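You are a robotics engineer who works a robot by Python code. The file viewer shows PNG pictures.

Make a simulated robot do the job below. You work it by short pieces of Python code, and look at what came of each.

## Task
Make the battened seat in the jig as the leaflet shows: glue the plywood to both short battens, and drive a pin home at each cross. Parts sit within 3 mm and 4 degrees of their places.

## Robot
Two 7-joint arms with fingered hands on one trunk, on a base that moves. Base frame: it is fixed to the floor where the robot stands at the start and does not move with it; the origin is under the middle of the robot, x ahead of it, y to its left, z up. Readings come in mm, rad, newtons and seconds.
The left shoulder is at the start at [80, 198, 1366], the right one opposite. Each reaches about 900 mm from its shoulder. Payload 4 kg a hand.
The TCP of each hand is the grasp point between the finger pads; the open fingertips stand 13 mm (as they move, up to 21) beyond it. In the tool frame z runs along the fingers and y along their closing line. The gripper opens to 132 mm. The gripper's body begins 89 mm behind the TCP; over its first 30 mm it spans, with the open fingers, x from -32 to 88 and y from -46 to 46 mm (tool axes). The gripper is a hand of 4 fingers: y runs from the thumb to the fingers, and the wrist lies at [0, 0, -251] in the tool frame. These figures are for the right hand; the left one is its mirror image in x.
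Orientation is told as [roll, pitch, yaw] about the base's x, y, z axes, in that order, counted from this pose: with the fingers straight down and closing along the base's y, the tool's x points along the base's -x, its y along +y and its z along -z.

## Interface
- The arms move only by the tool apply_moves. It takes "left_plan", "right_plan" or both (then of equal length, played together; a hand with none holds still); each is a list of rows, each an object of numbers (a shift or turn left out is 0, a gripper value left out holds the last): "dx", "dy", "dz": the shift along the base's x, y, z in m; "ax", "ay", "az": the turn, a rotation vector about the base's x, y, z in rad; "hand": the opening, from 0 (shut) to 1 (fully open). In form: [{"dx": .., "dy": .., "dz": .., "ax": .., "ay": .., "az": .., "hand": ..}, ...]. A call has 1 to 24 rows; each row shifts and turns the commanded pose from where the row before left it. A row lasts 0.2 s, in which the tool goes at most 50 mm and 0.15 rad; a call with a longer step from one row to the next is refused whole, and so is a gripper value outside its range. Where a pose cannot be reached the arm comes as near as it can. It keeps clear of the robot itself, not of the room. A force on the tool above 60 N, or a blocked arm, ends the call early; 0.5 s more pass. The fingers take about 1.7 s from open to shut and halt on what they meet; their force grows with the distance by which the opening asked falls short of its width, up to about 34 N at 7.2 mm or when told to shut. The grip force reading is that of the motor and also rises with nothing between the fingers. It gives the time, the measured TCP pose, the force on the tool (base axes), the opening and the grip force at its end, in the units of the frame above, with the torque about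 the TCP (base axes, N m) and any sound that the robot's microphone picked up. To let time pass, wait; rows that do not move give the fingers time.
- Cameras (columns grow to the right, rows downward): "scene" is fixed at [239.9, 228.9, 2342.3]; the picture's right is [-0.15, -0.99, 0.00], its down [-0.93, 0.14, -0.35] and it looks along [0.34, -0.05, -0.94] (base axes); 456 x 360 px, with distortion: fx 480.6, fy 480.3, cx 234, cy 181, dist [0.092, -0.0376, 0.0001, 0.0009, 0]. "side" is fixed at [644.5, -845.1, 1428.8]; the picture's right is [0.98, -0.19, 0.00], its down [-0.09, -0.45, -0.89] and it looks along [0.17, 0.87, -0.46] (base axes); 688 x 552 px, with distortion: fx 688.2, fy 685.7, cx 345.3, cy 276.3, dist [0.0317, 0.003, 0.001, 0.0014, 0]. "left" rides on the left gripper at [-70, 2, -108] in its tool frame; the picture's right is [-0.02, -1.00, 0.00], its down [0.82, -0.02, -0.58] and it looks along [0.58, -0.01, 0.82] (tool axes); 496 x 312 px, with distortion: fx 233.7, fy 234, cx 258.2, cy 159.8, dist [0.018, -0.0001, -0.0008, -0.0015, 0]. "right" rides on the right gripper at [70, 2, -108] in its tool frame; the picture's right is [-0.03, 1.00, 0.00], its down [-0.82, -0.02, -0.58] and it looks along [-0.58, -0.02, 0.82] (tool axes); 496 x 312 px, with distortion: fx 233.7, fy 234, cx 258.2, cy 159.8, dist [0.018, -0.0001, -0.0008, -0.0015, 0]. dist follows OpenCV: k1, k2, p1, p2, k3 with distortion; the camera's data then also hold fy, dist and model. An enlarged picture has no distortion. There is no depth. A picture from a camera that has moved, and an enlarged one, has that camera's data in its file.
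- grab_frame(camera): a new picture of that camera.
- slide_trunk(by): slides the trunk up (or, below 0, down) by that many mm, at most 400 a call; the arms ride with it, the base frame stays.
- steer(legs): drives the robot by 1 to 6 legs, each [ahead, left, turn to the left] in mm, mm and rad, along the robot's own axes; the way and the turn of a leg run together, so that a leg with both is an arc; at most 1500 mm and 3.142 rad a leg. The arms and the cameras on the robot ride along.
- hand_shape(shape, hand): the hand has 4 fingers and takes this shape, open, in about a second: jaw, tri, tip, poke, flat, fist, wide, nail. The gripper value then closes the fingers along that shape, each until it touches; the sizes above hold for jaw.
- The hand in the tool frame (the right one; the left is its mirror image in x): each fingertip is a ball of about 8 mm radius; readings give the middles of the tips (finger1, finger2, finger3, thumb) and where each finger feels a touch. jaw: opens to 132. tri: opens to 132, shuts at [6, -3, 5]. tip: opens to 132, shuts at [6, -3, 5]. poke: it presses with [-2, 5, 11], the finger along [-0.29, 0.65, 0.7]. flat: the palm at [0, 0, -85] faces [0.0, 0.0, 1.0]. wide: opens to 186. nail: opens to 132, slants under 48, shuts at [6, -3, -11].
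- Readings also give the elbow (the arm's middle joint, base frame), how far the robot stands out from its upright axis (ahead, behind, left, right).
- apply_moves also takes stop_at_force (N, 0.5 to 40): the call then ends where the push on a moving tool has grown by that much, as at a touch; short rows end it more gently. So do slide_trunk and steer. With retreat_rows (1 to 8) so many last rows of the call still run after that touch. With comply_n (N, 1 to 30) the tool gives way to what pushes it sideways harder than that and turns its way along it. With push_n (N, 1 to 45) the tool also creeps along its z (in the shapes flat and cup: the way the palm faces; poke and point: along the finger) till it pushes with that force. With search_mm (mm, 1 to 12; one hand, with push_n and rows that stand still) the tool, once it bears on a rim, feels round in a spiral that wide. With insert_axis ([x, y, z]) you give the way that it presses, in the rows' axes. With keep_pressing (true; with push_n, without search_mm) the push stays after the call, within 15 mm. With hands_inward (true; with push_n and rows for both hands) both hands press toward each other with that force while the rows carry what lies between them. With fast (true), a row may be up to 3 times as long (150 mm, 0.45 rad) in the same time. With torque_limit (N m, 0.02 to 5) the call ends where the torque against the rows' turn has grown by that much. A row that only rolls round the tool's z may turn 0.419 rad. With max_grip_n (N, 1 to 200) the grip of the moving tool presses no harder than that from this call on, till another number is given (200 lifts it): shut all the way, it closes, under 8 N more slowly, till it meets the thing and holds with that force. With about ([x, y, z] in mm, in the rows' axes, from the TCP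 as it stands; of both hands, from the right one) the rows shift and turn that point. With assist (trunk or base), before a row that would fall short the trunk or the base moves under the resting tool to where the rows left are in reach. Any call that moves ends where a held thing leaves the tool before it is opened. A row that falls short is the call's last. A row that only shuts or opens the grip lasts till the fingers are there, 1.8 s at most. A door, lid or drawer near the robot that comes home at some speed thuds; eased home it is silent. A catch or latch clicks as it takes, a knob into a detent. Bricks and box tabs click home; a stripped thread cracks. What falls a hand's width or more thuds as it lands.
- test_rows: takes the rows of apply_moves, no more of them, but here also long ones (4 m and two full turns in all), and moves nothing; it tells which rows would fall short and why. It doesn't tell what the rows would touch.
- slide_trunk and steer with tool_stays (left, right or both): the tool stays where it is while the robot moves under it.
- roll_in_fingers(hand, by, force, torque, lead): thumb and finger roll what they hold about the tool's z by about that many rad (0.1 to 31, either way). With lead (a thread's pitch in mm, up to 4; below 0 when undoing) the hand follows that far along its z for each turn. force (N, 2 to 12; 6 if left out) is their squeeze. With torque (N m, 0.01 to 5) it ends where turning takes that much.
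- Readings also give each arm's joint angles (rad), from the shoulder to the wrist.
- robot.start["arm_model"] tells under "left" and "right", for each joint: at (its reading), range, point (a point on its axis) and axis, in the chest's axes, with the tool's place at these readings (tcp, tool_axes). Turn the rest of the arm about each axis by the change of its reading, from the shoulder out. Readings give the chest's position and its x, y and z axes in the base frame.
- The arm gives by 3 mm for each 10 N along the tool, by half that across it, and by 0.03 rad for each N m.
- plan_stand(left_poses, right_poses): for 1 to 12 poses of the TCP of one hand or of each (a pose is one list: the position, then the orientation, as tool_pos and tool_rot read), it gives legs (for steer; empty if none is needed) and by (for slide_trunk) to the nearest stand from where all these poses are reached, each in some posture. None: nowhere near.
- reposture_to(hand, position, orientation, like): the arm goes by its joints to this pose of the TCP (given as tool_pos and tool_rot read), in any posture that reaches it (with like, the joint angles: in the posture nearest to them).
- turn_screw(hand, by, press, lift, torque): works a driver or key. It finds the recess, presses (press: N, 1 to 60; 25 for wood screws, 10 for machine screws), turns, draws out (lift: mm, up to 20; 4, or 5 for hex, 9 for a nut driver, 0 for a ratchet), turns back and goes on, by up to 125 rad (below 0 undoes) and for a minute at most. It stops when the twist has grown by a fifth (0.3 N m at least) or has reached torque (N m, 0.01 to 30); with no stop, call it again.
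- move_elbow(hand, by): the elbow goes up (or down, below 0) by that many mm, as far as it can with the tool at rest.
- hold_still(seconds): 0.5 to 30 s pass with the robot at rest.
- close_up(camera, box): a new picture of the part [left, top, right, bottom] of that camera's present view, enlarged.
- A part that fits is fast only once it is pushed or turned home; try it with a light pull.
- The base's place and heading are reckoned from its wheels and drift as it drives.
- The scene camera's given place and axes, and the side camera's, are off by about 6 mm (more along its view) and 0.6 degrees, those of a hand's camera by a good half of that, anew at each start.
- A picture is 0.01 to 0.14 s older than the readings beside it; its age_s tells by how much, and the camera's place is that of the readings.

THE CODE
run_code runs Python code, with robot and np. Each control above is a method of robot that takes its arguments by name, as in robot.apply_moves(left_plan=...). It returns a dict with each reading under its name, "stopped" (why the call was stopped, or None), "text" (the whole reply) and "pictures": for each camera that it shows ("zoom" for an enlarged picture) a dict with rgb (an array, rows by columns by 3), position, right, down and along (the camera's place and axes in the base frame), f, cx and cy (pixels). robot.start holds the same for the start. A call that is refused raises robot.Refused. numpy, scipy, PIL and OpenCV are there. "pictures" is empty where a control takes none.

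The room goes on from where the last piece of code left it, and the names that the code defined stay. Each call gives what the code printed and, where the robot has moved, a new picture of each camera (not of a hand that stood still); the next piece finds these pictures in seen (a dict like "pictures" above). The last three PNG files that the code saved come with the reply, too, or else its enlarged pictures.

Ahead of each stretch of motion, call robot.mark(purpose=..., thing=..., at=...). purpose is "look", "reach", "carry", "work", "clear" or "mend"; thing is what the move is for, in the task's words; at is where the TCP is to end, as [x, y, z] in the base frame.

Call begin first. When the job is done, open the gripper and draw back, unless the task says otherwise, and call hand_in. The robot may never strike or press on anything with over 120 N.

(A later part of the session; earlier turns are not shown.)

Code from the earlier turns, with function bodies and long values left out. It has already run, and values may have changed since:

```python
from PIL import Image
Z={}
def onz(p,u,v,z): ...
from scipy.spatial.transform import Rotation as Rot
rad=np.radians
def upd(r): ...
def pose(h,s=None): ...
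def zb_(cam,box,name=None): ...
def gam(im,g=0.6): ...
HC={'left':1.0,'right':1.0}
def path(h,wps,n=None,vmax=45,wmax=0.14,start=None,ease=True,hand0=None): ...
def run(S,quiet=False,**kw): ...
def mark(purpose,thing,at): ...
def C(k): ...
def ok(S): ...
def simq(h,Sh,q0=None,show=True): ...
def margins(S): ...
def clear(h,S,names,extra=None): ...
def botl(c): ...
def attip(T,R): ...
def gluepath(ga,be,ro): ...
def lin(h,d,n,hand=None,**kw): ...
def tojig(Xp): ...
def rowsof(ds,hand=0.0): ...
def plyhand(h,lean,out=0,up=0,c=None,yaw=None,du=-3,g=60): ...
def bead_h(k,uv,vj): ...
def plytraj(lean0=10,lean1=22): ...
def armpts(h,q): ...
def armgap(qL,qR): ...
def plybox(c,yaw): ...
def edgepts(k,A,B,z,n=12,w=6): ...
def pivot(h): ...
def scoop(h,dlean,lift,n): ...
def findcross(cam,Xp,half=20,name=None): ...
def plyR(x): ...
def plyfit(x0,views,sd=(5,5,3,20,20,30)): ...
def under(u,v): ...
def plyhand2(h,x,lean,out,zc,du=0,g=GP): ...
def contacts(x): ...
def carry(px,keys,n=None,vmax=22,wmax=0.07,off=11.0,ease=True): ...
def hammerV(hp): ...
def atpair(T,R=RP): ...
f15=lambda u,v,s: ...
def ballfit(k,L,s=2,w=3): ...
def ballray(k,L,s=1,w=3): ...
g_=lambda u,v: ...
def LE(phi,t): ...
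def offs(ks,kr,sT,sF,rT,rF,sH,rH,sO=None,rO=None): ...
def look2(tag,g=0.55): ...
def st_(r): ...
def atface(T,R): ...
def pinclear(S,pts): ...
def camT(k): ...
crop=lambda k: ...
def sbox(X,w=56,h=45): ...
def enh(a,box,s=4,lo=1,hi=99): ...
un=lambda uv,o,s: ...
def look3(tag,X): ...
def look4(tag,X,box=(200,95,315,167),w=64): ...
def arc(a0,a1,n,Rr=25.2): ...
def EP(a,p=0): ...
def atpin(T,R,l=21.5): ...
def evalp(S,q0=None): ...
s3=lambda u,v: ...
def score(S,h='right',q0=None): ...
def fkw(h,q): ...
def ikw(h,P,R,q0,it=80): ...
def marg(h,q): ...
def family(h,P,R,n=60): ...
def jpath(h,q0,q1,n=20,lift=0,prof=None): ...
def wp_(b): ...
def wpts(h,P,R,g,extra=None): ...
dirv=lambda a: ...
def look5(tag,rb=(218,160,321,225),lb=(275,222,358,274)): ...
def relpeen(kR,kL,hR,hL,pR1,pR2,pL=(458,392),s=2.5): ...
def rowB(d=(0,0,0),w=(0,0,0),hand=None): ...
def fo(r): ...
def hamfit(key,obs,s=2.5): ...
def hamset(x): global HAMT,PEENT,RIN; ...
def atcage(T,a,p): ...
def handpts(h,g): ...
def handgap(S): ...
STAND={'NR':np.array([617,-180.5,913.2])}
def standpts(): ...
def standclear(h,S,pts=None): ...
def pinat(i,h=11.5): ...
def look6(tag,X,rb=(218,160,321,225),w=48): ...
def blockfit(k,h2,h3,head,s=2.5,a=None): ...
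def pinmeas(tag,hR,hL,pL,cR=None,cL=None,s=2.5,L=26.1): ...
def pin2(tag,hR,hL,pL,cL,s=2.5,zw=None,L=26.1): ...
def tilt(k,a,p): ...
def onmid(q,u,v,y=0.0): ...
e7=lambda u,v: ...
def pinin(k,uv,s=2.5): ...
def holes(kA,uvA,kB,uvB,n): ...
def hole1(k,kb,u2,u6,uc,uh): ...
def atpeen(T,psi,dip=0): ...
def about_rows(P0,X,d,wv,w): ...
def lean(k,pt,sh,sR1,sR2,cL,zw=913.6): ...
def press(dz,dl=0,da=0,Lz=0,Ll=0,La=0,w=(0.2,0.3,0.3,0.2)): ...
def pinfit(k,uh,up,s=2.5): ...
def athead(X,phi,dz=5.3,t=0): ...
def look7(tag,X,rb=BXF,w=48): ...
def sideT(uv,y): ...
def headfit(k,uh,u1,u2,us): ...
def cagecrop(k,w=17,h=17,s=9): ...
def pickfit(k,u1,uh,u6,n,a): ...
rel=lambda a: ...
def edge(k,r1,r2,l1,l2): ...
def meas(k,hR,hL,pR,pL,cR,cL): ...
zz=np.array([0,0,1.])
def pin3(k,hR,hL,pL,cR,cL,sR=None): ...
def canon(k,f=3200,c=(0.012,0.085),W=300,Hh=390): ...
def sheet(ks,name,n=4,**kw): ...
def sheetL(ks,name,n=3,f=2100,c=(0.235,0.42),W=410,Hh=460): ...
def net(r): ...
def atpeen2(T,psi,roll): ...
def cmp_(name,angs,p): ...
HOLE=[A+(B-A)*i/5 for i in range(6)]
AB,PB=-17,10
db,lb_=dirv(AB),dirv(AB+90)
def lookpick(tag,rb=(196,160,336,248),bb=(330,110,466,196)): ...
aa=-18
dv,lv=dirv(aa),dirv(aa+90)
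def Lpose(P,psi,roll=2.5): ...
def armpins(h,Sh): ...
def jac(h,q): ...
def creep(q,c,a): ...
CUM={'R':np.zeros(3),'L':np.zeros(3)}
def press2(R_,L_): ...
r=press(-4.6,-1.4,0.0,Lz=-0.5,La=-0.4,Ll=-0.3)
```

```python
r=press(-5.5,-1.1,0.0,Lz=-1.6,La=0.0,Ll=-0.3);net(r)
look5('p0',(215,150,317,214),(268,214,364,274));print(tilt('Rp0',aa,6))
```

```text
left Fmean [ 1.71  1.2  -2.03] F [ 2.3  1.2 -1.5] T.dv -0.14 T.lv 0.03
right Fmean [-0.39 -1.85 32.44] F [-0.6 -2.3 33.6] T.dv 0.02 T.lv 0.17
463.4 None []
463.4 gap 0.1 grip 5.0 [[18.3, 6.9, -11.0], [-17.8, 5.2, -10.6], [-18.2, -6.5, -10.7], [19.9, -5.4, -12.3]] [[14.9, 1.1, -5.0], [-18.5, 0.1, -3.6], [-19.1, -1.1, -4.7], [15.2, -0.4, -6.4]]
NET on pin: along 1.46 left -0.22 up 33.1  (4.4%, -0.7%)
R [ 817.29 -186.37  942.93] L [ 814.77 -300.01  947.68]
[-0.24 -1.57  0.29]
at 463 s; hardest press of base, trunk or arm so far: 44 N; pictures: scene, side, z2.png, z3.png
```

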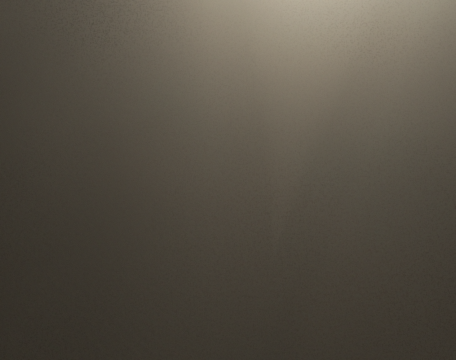

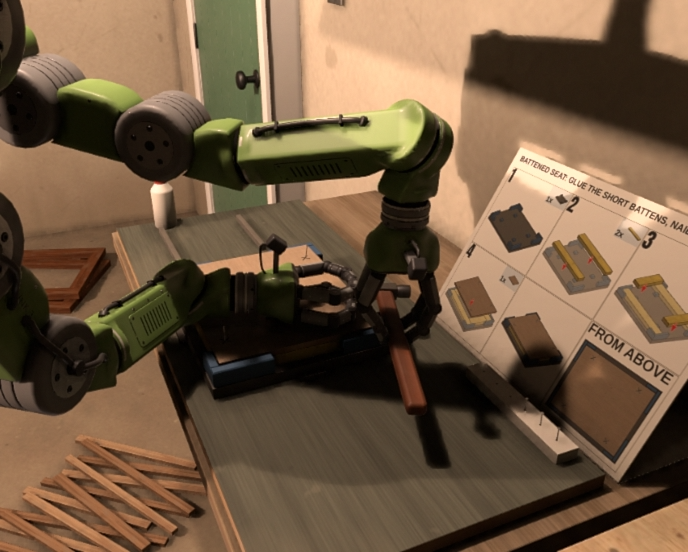

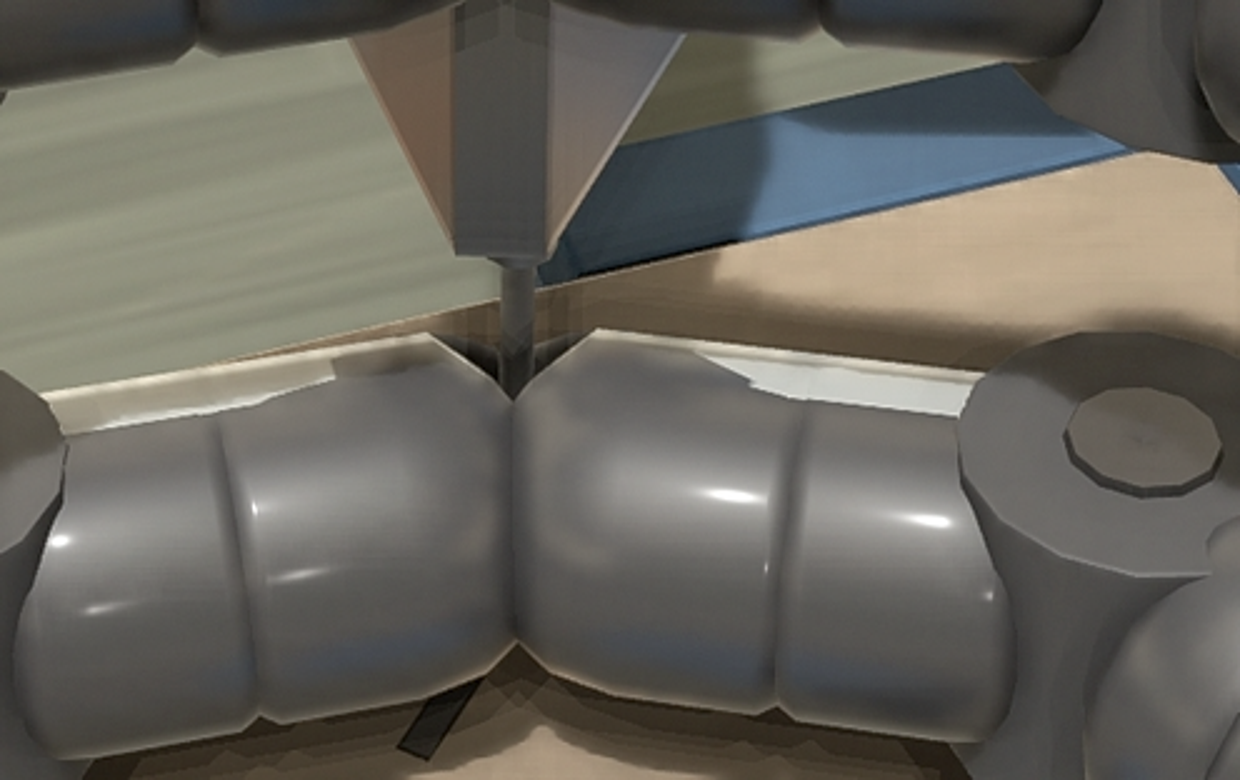

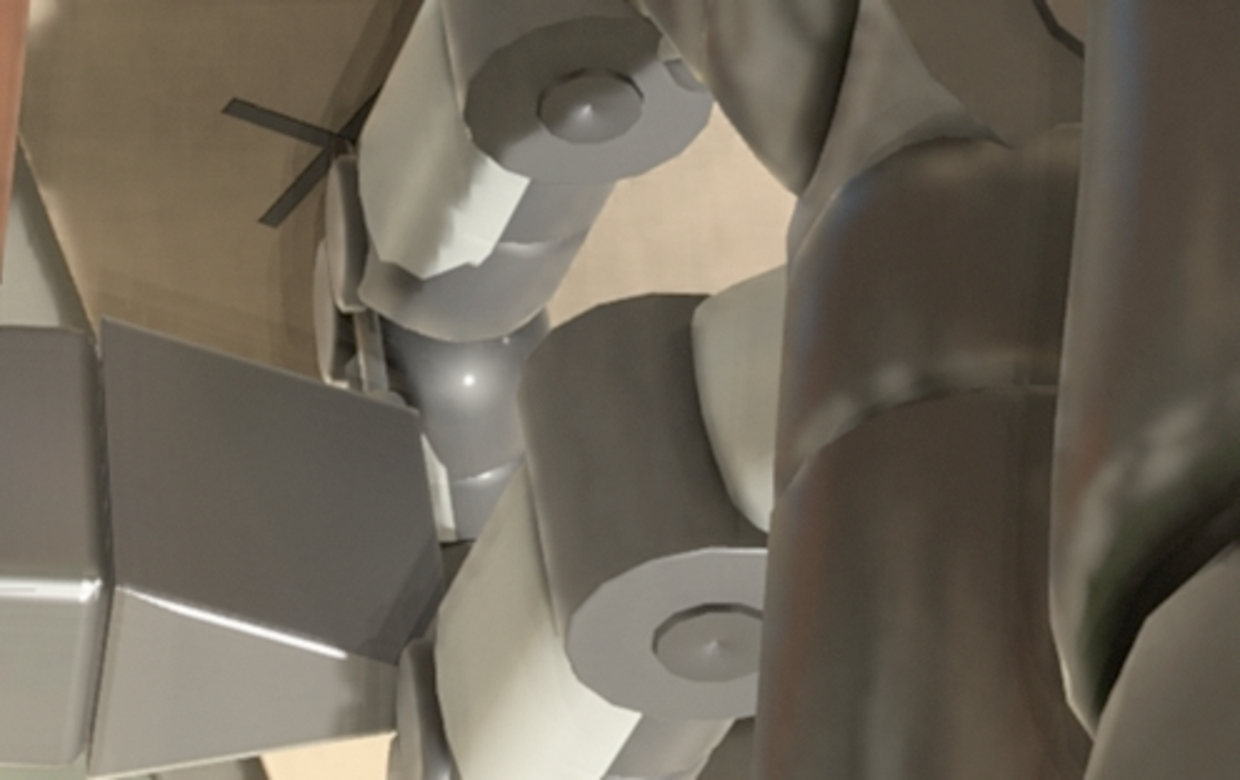

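```python
w=(0.15,0.25,0.25,0.2,0.15)
dR=-5.6*zz-1.7*lv+0.1*dv;dL=-0.9*zz-0.9*dv-0.3*lv
r=upd(robot.apply_moves(left_plan=[rowB(dL*x) for x in w]+[rowB()]*3,right_plan=[rowB(dR*x,lv*rad(0.6)*x) for x in w]+[rowB()]*3));fo(r);st_(r);net(r)
CUM['R']=CUM['R']+dR;CUM['L']=CUM['L']+dL
look5('p1',(215,150,317,214),(268,214,364,274));print(tilt('Rp1',aa,6),{h:np.round([v@dv,v@lv,v[2]],1) for h,v in CUM.items()})
```

```text
left Fmean [ 2.44  1.27 -3.1 ] F [ 2.8  1.6 -3.2] T.dv -0.14 T.lv 0.05
right Fmean [ 1.13 -1.35 42.11] F [ 0.5 -1.3 42.3] T.dv 0.00 T.lv 0.13
465.1 None []
465.1 gap 0.1 grip 4.7 [[18.3, 6.9, -11.0], [-17.8, 5.2, -10.6], [-18.2, -6.5, -10.7], [19.9, -5.4, -12.3]] [[14.2, 1.5, -4.4], [-18.2, -0.1, -4.2], [-19.3, -1.5, -4.8], [15.5, -0.9, -7.2]]
NET on pin: along 3.42 left 1.03 up 41.7  (8.2%, 2.5%)
R [ 817.7  -186.79  943.06] L [ 813.05 -299.41  946.22]
[ 0.08 -1.26  0.07] {'R': array([ -0.8,  -6.5, -27.5]), 'L': array([-1.4, -0.7, -5.7])}
at 465 s; hardest press of base, trunk or arm so far: 44 N; pictures: scene, right, side, z2.png, z3.png
```

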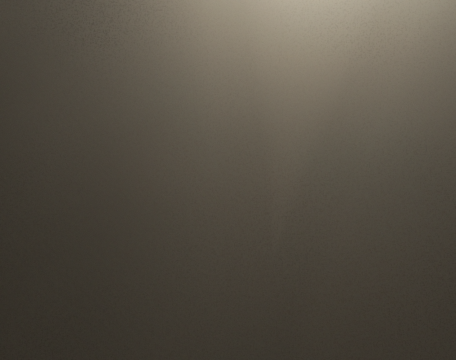

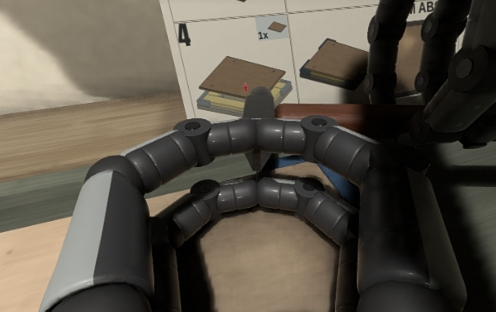

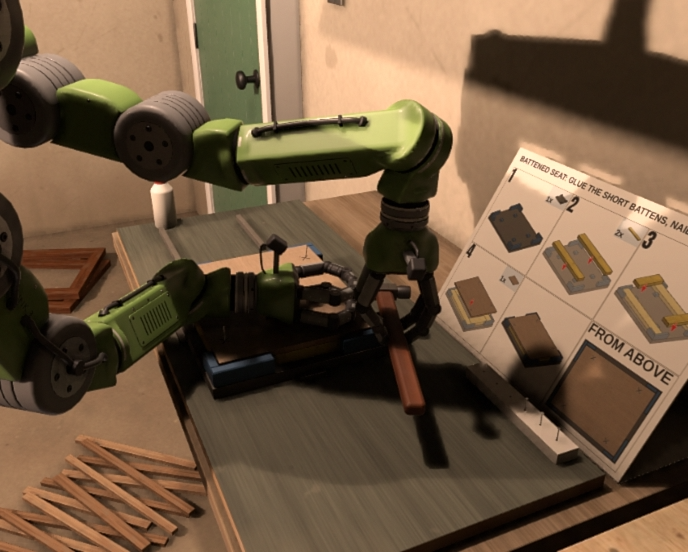

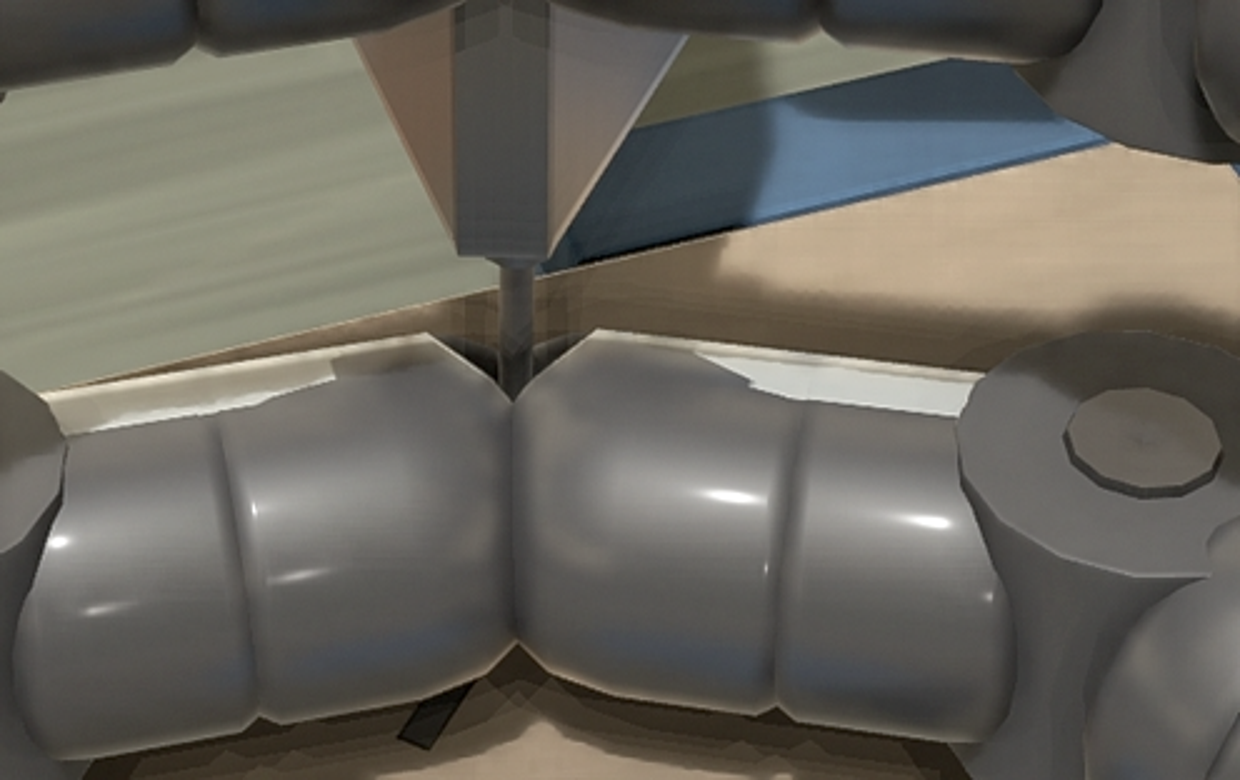

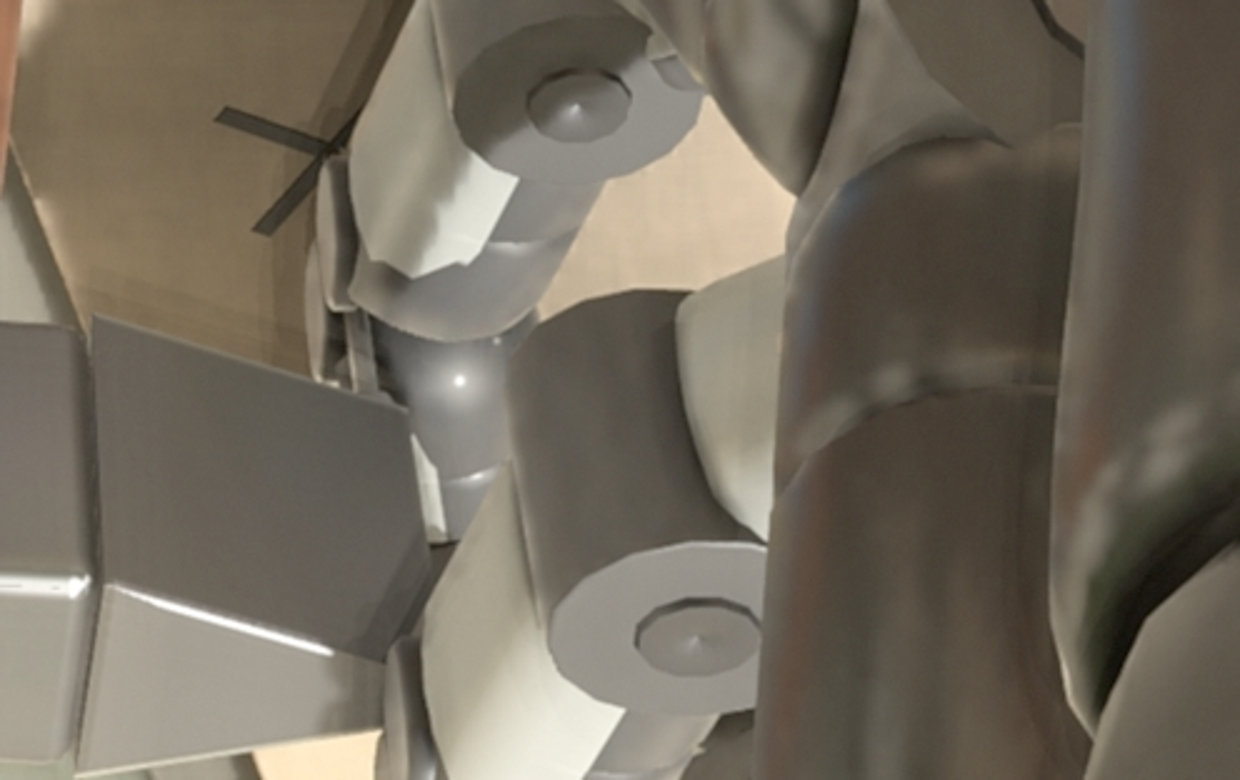

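```python
w=(0.08,0.14,0.18,0.18,0.18,0.14,0.1)
dR=19.5*zz+5.8*lv+0.6*dv;dL=0.3*zz+1.2*dv+0.6*lv
mark('clear','pin started at the far right cross',pose('right')[0]+(0,0,2))
Rr=[rowB(dR*x) for x in w]+[rowB(0.3*zz,hand=5/132),rowB(0.8*zz,hand=12/132),rowB(0.7*zz),rowB(),rowB()]
L=[rowB(dL*x) for x in w]+[rowB()]*5
r=upd(robot.apply_moves(left_plan=L,right_plan=Rr));fo(r);st_(r);net(r);HC['right']=12/132
look5('p2',(215,150,317,214),(268,214,364,274))
```

```text
left Fmean [ 0.23  0.05 -1.75] F [ 0.1 -1.5 -1.9] T.dv -0.09 T.lv 0.03
right Fmean [-0.22  0.04  0.07] F [ 0.5 -0.8  0.1] T.dv 0.02 T.lv -0.03
468.6 None []
468.6 gap 11.5 grip 0.1 [[17.8, 15.0, -11.3], [-17.8, 13.8, -11.5], [-18.6, -13.8, -11.7], [19.0, -13.4, -11.3]] None
NET on pin: along -0.02 left 0.09 up 1.0  (-1.6%, 8.9%)
R [ 817.45 -187.39  943.73] L [ 816.14 -300.12  946.14]
at 469 s; hardest press of base, trunk or arm so far: 44 N; pictures: scene, right, left, side, z2.png, z3.png
```

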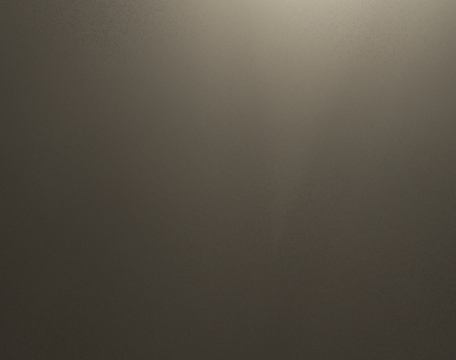

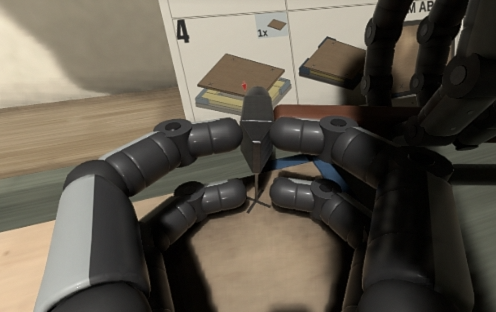

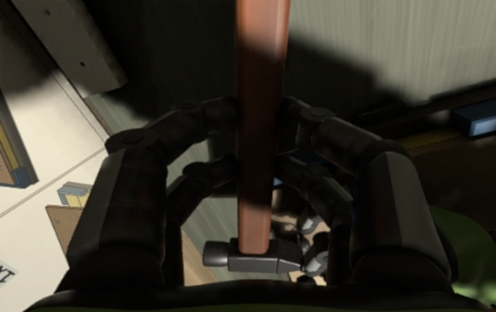

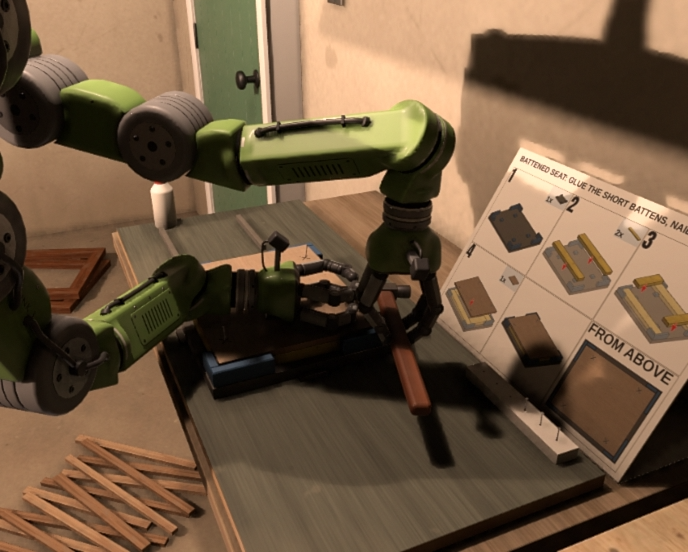

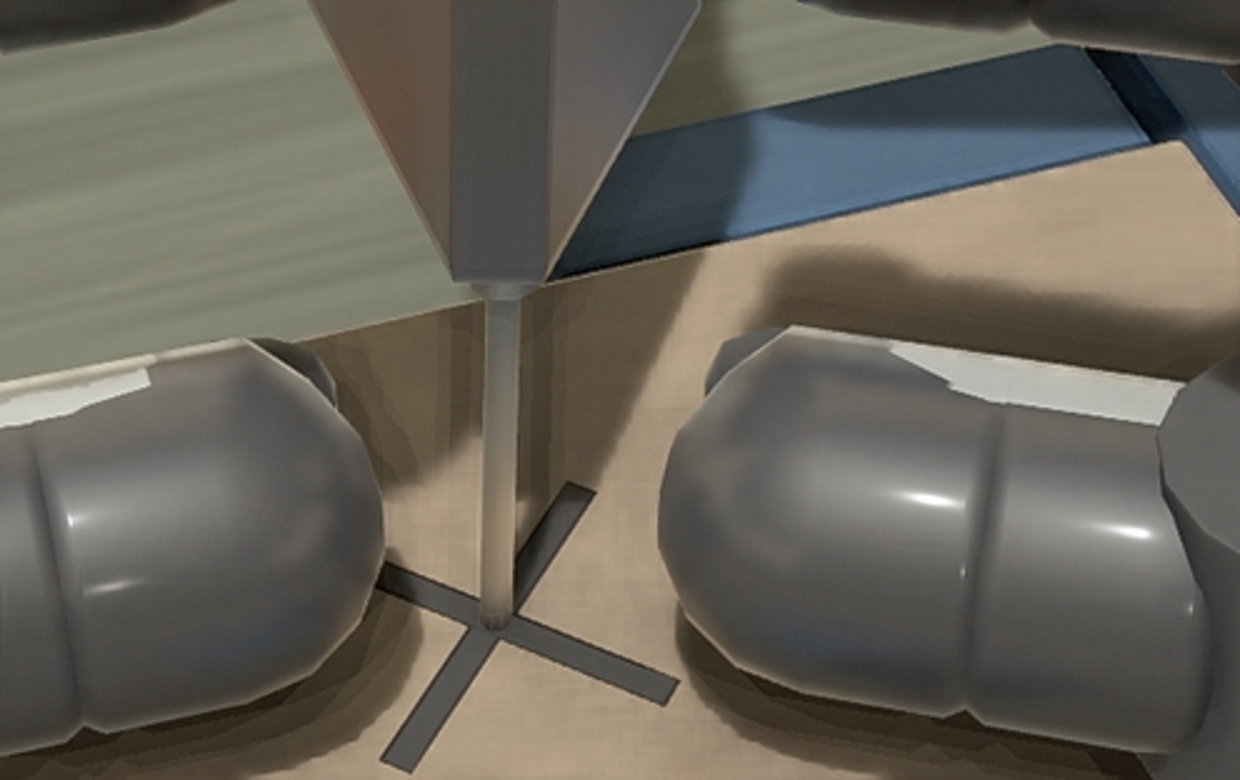

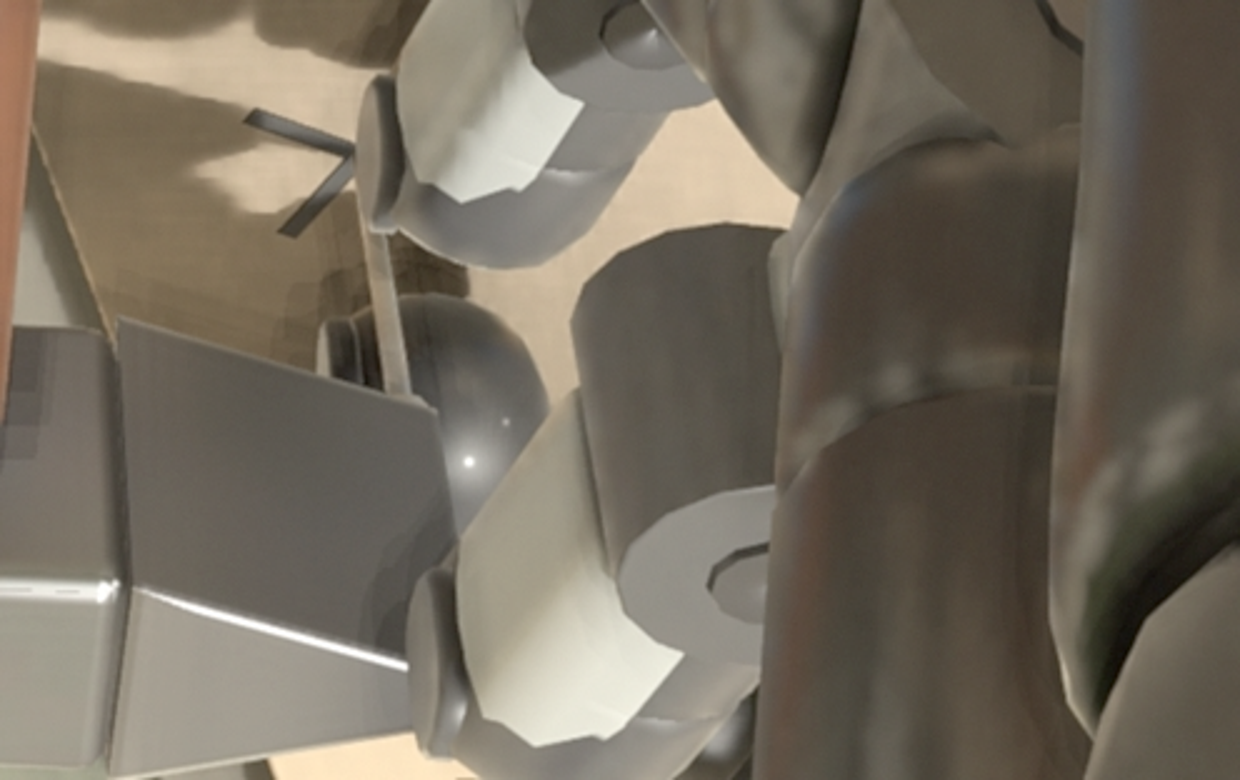

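```python
lean('p2',(366,190),(399,392),(503,300),(497,620),(357,153))
STAND['FR']=np.array([812.0,-184.3,913.2])
A,B=holes('Ro0',(156,566),'Ro0b',(160,729),3);H4=A+(B-A)*2/3
q=C('Ro1');h4=onz(q,*f15(938,143,2.5),884.75+16.1);print('hole4',H4,'head4',h4)
T4=H4+(h4-H4)*0.63;T4[2]=884.75+10.2+14
Pp,Rp=atcage(T4+db*0.6,AB,PB)
PR0,RR0=pose('right');PL0,RL0=pose('left')
out=[(PL0+dv*a_+(0,0,z_),RL0,0.0) for a_,z_ in((0,0),(0,2.2),(2,5),(9,9),(20,14))]
SL=out+path('left',[Lpose((870,-298,970),-14),Lpose((902,-232,978),-4),Lpose((885,-125,978),5),Lpose((852,-88,976),8)],start=out[-1][:2],hand0=0)[1:]
WR=[(PR0-dv*20+(0,0,8),EP(-18,7)),((797,-205,972),EP(-18,10)),((825,-300,980),EP(-17,10)),(Pp+(-24,14,18),EP(AB,PB)),(Pp,Rp)]
SRp=path('right',WR,hand0=12/132)
print(len(SL),len(SRp))
for dly in (4,6,8):
    n=max(len(SL),dly+len(SRp))
    S={'left':SL+[SL[-1]]*(n-len(SL)),'right':[SRp[0]]*dly+SRp+[SRp[-1]]*(n-dly-len(SRp))}
    QL,QR=simq('left',S['left'],show=False),simq('right',S['right'],show=False)
    print(dly,n,handgap(S),[round(armgap(a,b)) for a,b in zip(QL,QR)])
blk=np.vstack([np.c_[np.tile(p[:2],(3,1)),[890,895,900]] for p in HOLE[3:]])
print(standclear('right',SRp),armpins('right',SRp),standclear('right',SRp,blk),clear('right',SRp,['top','leaflet']));print(standclear('left',SL),clear('left',SL,['top','leaflet'],HAMT));print(margins(S),ok(S))
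```

```text
p2 lean along 3.8 left -1.7 deg | along if no side lean 3.4 point-cross [-1.16  4.09]
hole4 [ 915.65 -451.22  885.45] head4 [ 917.55 -448.87  900.85]
13 11
4 15 [  2   0  -2   0   7  36  52  37  30  48  47  63  98 116 120] [93, 94, 96, 104, 116, 124, 102, 105, 106, 127, 170, 210, 239, 250, 251]
6 17 [  2   0  -2   0   7  18  34  57  45  39  60  43  47  70  98 116 120] [93, 94, 96, 104, 116, 127, 141, 136, 88, 93, 121, 154, 185, 214, 239, 250, 251]
8 19 [  2   0  -2   0   7  18  34  43  47  49  39  50  40  39  47  70  98 116 120] [93, 94, 96, 104, 116, 127, 141, 138, 126, 105, 73, 93, 126, 156, 185, 214, 239, 250, 251]
[  1  16  20  26  39  56  78 105 133 150 157] [12, 16, 25, 27, 43, 58, 80, 107, 135, 143, 145] [259 273 262 226 188 151 115  79  42  16   4] {'top': array([-15,  -8,  23,  28,  35,  50,  62,  76,  92,  99, 101]), 'leaflet': array([140, 158, 174, 169, 158, 143, 125, 103,  75,  50,  37])}
[-4 -2  1  7 18 31 51 74 67 63 41 25 20] {'top': array([17, 19, 22, 27, 35, 40, 52, 60, 56, 52, 50, 46, 45]), 'leaflet': array([ 84,  85,  85,  81,  75,  64,  50,  45,  66,  72,  82,  98, 105])}
left end [-0.24, 0.18, 0.96, 0.77, 0.98, -2.46, 1.35] min [-0.63, 0.18, 0.34, 0.47, 0.73, -2.46, 1.06] max [-0.24, 0.87, 0.96, 0.77, 0.98, -2.06, 1.35] err 0.001
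  column clearance 110
right end [0.07, -0.27, 0.43, 1.29, 1.76, 0.26, -0.29] min [-0.91, -0.59, 0.43, 1.23, 1.23, 0.26, -0.48] max [0.07, -0.27, 0.61, 1.57, 1.84, 1.45, -0.29] err 0.0
  column clearance 26
True True
at 469 s; hardest press of base, trunk or arm so far: 44 N; pictures: scene, side
```

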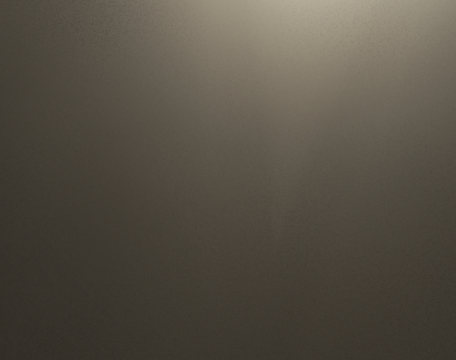

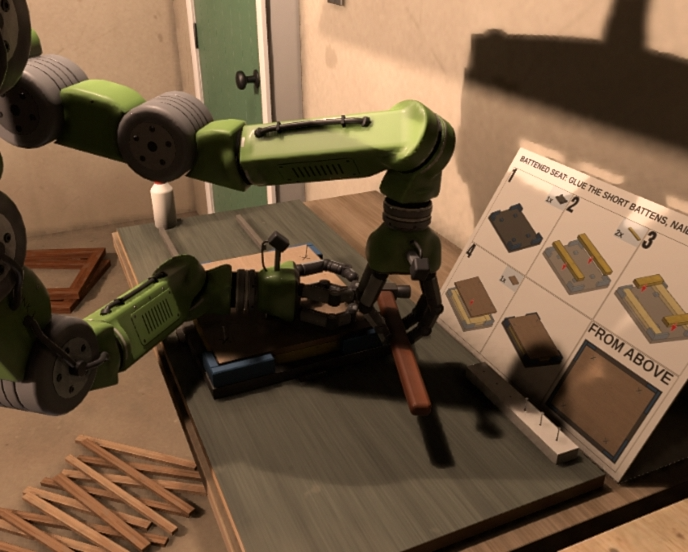

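```python
T4=H4+(h4-H4)*0.4;T4[2]=884.75+10.2+14
Pp,Rp=atcage(T4+db*0.6,AB,PB)
back=[(PR0-dv*a_+(0,0,z_),Rot.from_rotvec(lv*rad(p_)).as_matrix()@RR0,12/132) for a_,z_,p_ in((0,0,0),(2,0.8,0),(7,2.5,0.2),(13,5.5,0.6),(18,10,1.2),(21,16,2),(22,22,3),(22,27,3.7))]
WR=[((799,-215,976),EP(-18,10)),((825,-300,980),EP(-17,10)),(Pp+(-24,14,18),EP(AB,PB)),(Pp,Rp)]
SR=back+path('right',WR,start=back[-1][:2],hand0=12/132)[1:]
n=max(len(SL),len(SR));S={'left':SL+[SL[-1]]*(n-len(SL)),'right':SR+[SR[-1]]*(n-len(SR))}
QL,QR=simq('left',S['left'],show=False),simq('right',S['right'],show=False)
hg=handgap(S);ag=[round(armgap(a,b)) for a,b in zip(QL,QR)];print(n,hg,ag,standclear('right',SR),armpins('right',SR))
if hg[5:].min()>25 and min(ag)>50 and margins(S) and ok(S):
    mark('reach','fourth pin, by its shank',Pp-(0,0,14))
    r=run(S);st_(r)
    lookpick('p3',bb=(300,140,436,226))
```

```text
17 [  2   1   3  12  26  41  56  62  45  38  62  42  45  69  97 116 120] [93, 94, 95, 100, 108, 112, 113, 103, 86, 88, 115, 150, 182, 212, 239, 250, 252] [  1   2   6  11  16  19  22  24  21  24  36  54  76 104 133 150 157] [12, 12, 13, 16, 19, 23, 28, 33, 28, 26, 40, 55, 78, 105, 134, 143, 146]
left end [-0.24, 0.18, 0.96, 0.77, 0.98, -2.46, 1.35] min [-0.63, 0.18, 0.34, 0.47, 0.73, -2.46, 1.06] max [-0.24, 0.87, 0.96, 0.77, 0.98, -2.06, 1.35] err 0.001
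  column clearance 110
right end [0.08, -0.27, 0.43, 1.29, 1.77, 0.26, -0.3] min [-0.92, -0.59, 0.43, 1.23, 1.23, 0.26, -0.49] max [0.08, -0.27, 0.61, 1.57, 1.84, 1.47, -0.3] err 0.001
  column clearance 25
t 472.3 stopped None
left [852.63 -87.54 974.4 ] rpy [ -0.4   -1.89 -81.68] F [ 0.27 -0.17 -2.9 ] T [-0.16, -0.02, 0.02] gap 19.8 grip 33.9 q [-0.244, 0.18, 0.934, 0.813, 1.0, -2.477, 1.367]
right [ 922.78 -451.03  925.4 ] rpy [  1.38  80.33 164.29] F [ 0.1  -0.44  0.  ] T [-0.02, 0.01, -0.01] gap 11.5 grip 0.1 q [0.075, -0.265, 0.415, 1.306, 1.751, 0.264, -0.283]
  > left_touch: [[-17.6, 11.9, 4.4], [17.9, 12.7, 3.6], [18.4, -11.1, 4.1], [-18.6, -12.1, 5.4]]
  > left joints allow a turn about the tool's z of: [4.712, -1.92]
  > right joints allow a turn about the tool's z of: [3.491, -4.014]
  > hardest press of base, trunk or arm so far: 44 N
  > stops so far: 3
472.3 gap 11.5 grip 0.1 [[17.8, 15.0, -11.3], [-17.8, 13.8, -11.5], [-18.6, -13.8, -11.7], [19.0, -13.4, -11.3]] None
at 472 s; hardest press of base, trunk or arm so far: 44 N; pictures: scene, right, left, side, z2.png, z3.png
```

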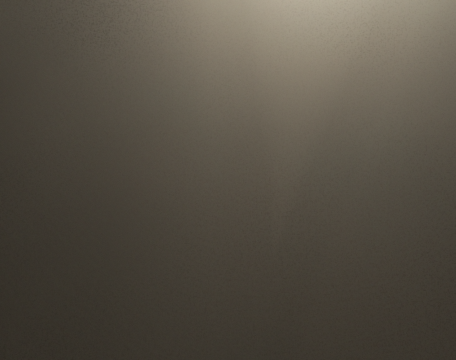

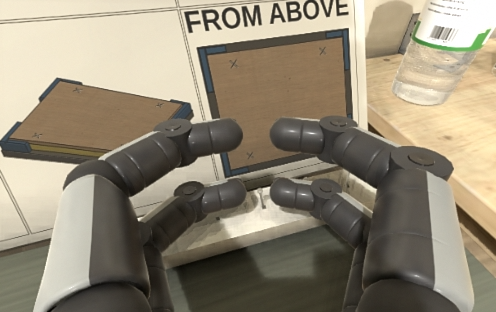

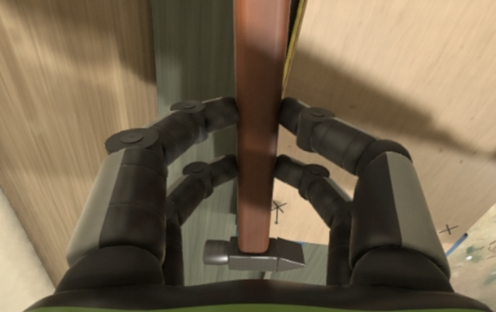

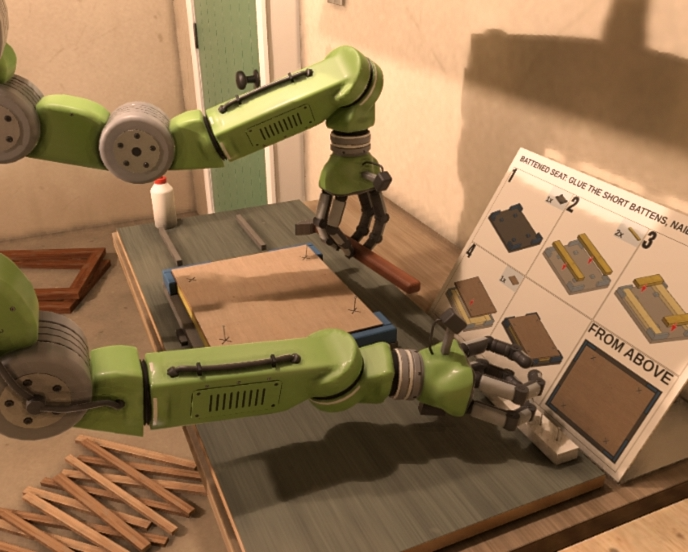

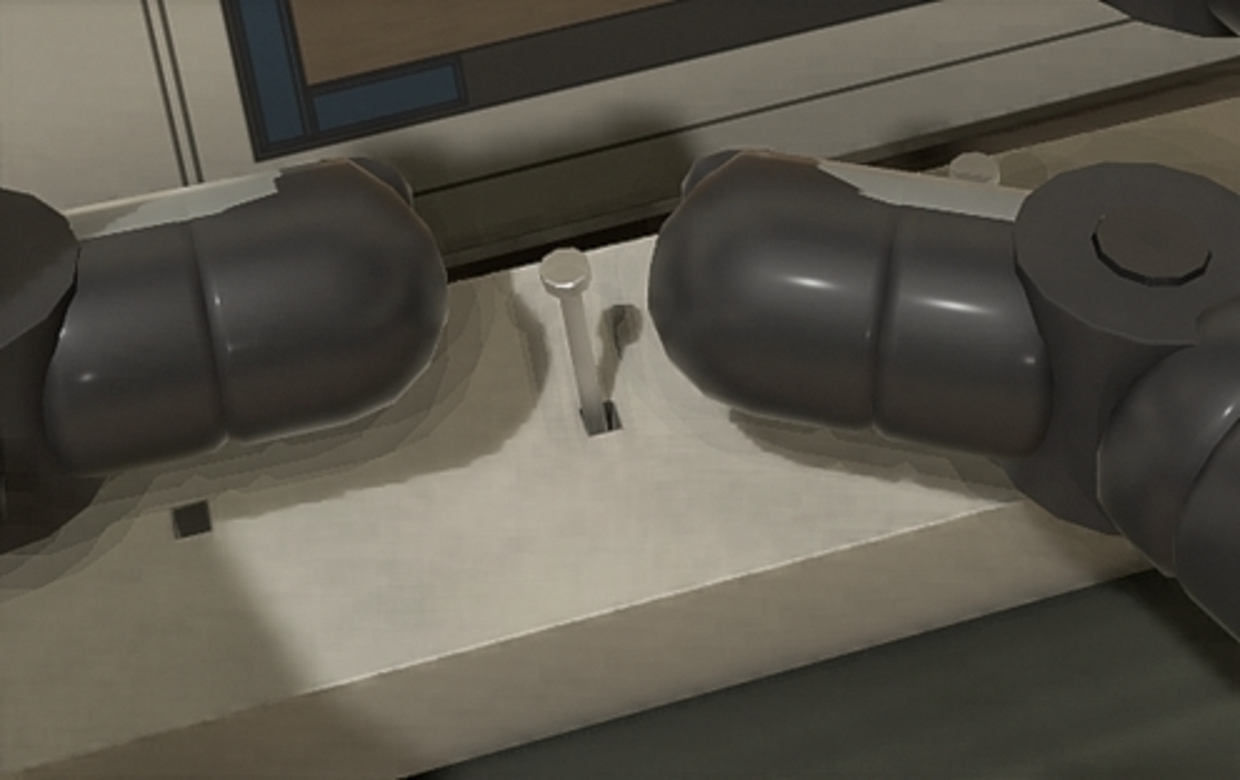

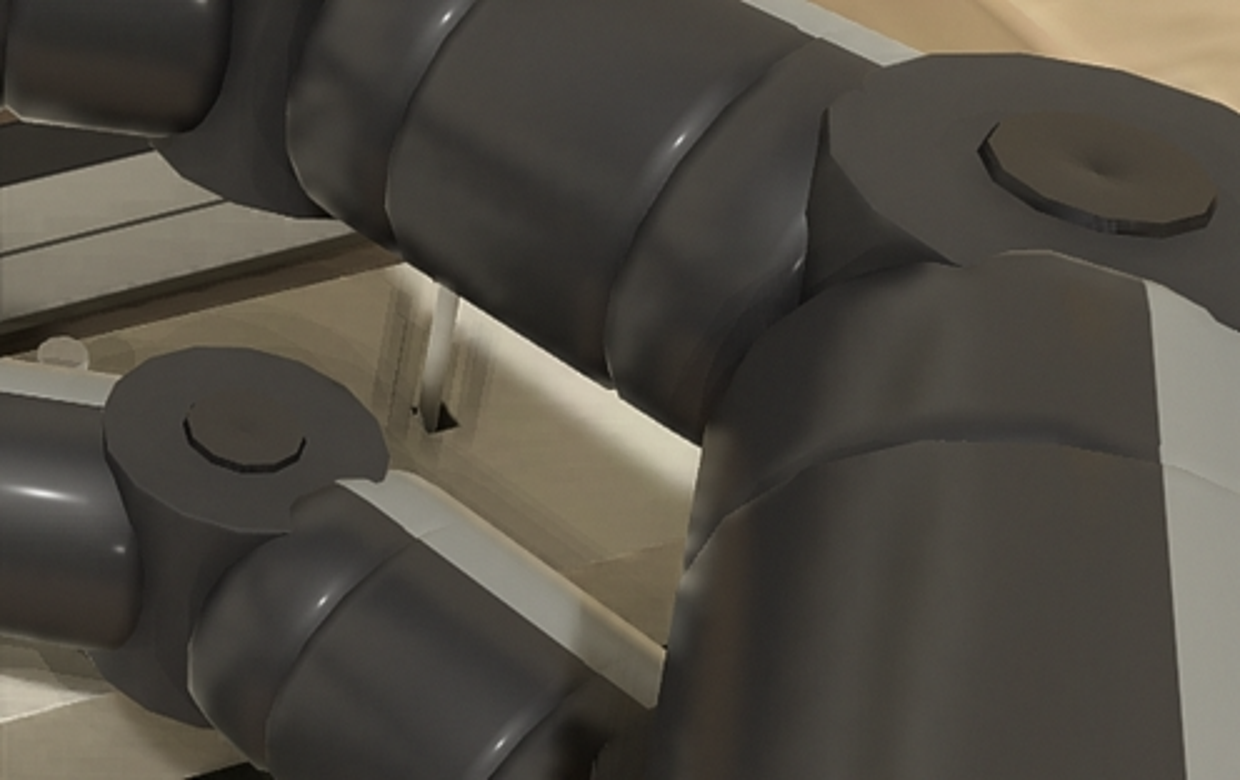

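```python
print(holes('Rp3',(192,520),'Rp3b',(436,417),3))
hc,al,lf=pickfit('Rp3',(601,417),(565,266),(436,417),2,AB);print(tilt('Rp3',AB,PB))
```

```text
(array([ 916.61, -421.86,  885.57]), array([ 913.94, -511.82,  885.57]))
zb 884.98 hc 24.39 | hole along 7.63 left -3.41 | head along 9.03 left -1.03 | axis along 8.52 left -1.90 [ 916.1 -451.9  885. ] [ 913.9 -511.7  885.7]
[-0.25 -0.24 -0.  ]
at 472 s; hardest press of base, trunk or arm so far: 44 N; pictures: none, as the robot has not moved
```

```python
d=db*(al-6.4)+lb_*(-2.5)+(0,0,10.4-hc);print(d)
w=[0.25,0.35,0.25,0.1,0.05];wz=[0.12,0.3,0.33,0.18,0.07]
r=upd(robot.apply_moves(right_plan=[rowB(np.r_[d[:2]*a,d[2]*b]) for a,b in zip(w,wz)]+[rowB()]*2));st_(r);fo(r)
lookpick('p4',rb=(196,150,336,238),bb=(310,140,446,226))
```

```text
[  1.3   -3.01 -13.99]
473.7 gap 11.5 grip 0.0 [[17.8, 15.0, -11.3], [-17.8, 13.8, -11.5], [-18.6, -13.8, -11.7], [19.0, -13.4, -11.3]] None
left Fmean [-0.28 -0.   -2.73] F [ 0.1 -0.2 -2.4] T.dv -0.18 T.lv -0.08
right Fmean [ 0.13  0.15 -0.13] F [-0.5 -0.6  0.3] T.dv 0.00 T.lv -0.02
473.7 None []
at 474 s; hardest press of base, trunk or arm so far: 44 N; pictures: scene, right, side, z2.png, z3.png
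```

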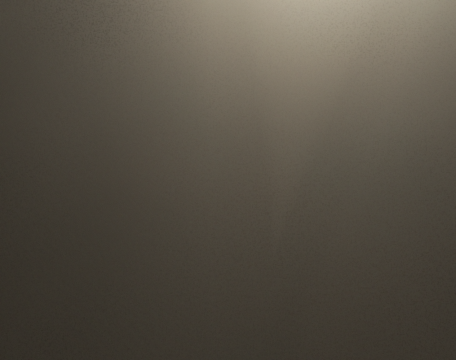

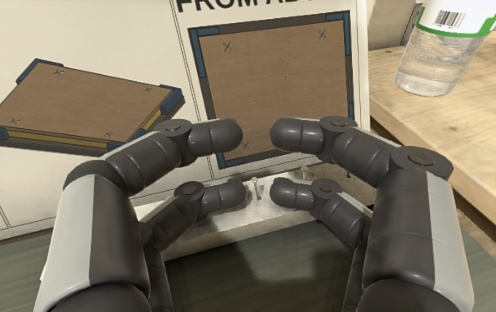

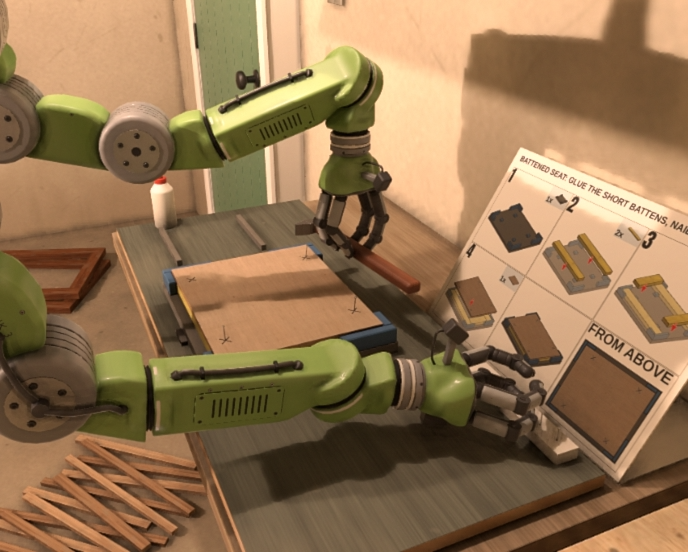

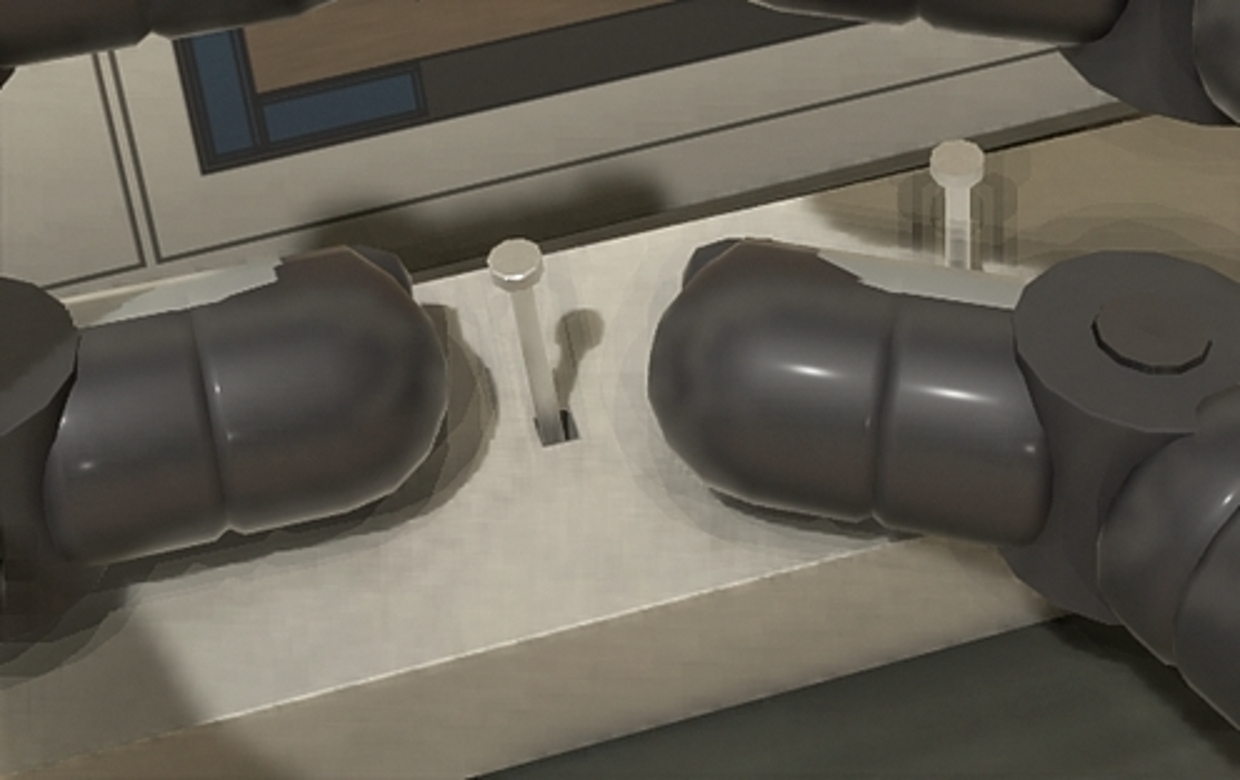

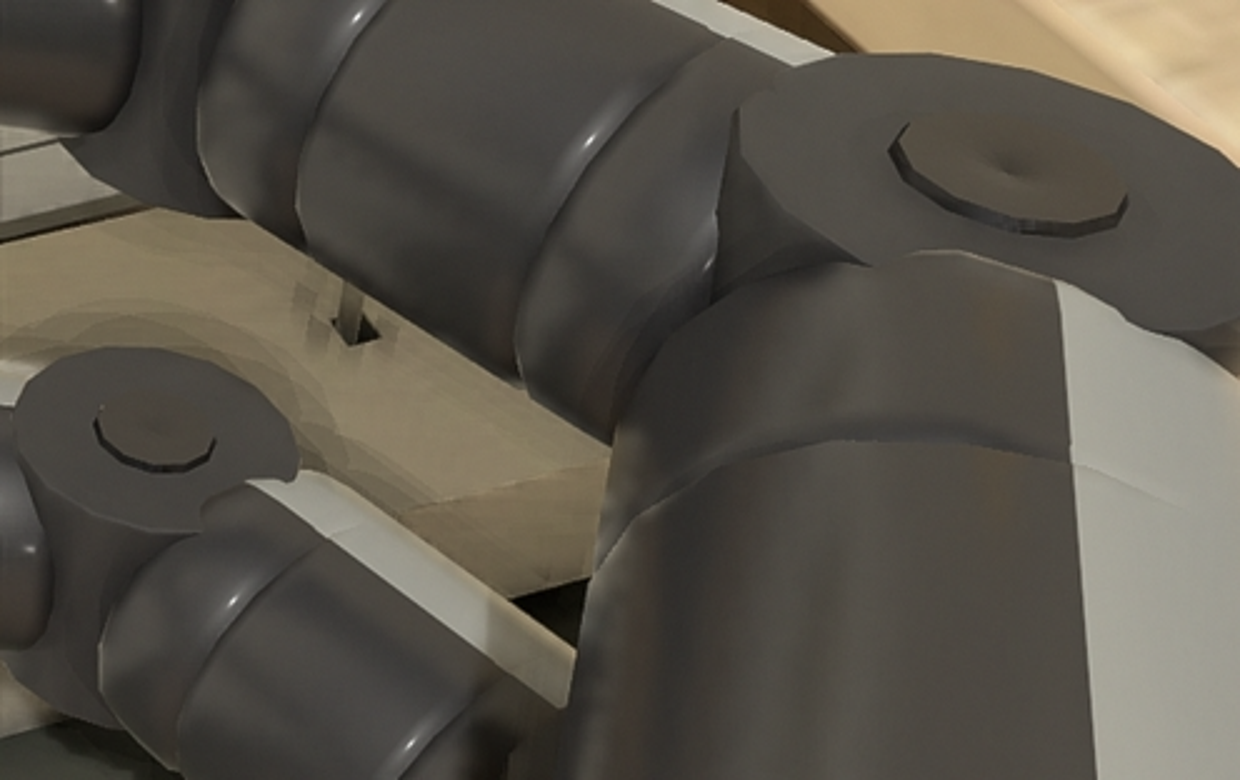

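```python
hc,al,lf=pickfit('Rp4',(557,428),(515,259),(356,329),2,AB)
if 6.0<al<7.3 and 9.6<hc<11.3:
    r=upd(robot.apply_moves(right_plan=[rowB(hand=0.0),rowB(),rowB()],max_grip_n=5.3));HC['right']=0;st_(r);fo(r)
    Z['Rp5']=zb_('right',[215,150,317,214]);Image.fromarray(gam(Z['Rp5']['rgb'],0.8)).resize((1240,780),Image.BICUBIC).save('z2.png')
```

```text
zb 884.33 hc 11.73 | hole along 5.41 left -0.39 | head along 6.79 left 1.97 | axis along 6.29 left 1.11 [ 916.5 -452.   884.3] [ 914.5 -511.8  885. ]
at 474 s; hardest press of base, trunk or arm so far: 44 N; pictures: none, as the robot has not moved
```

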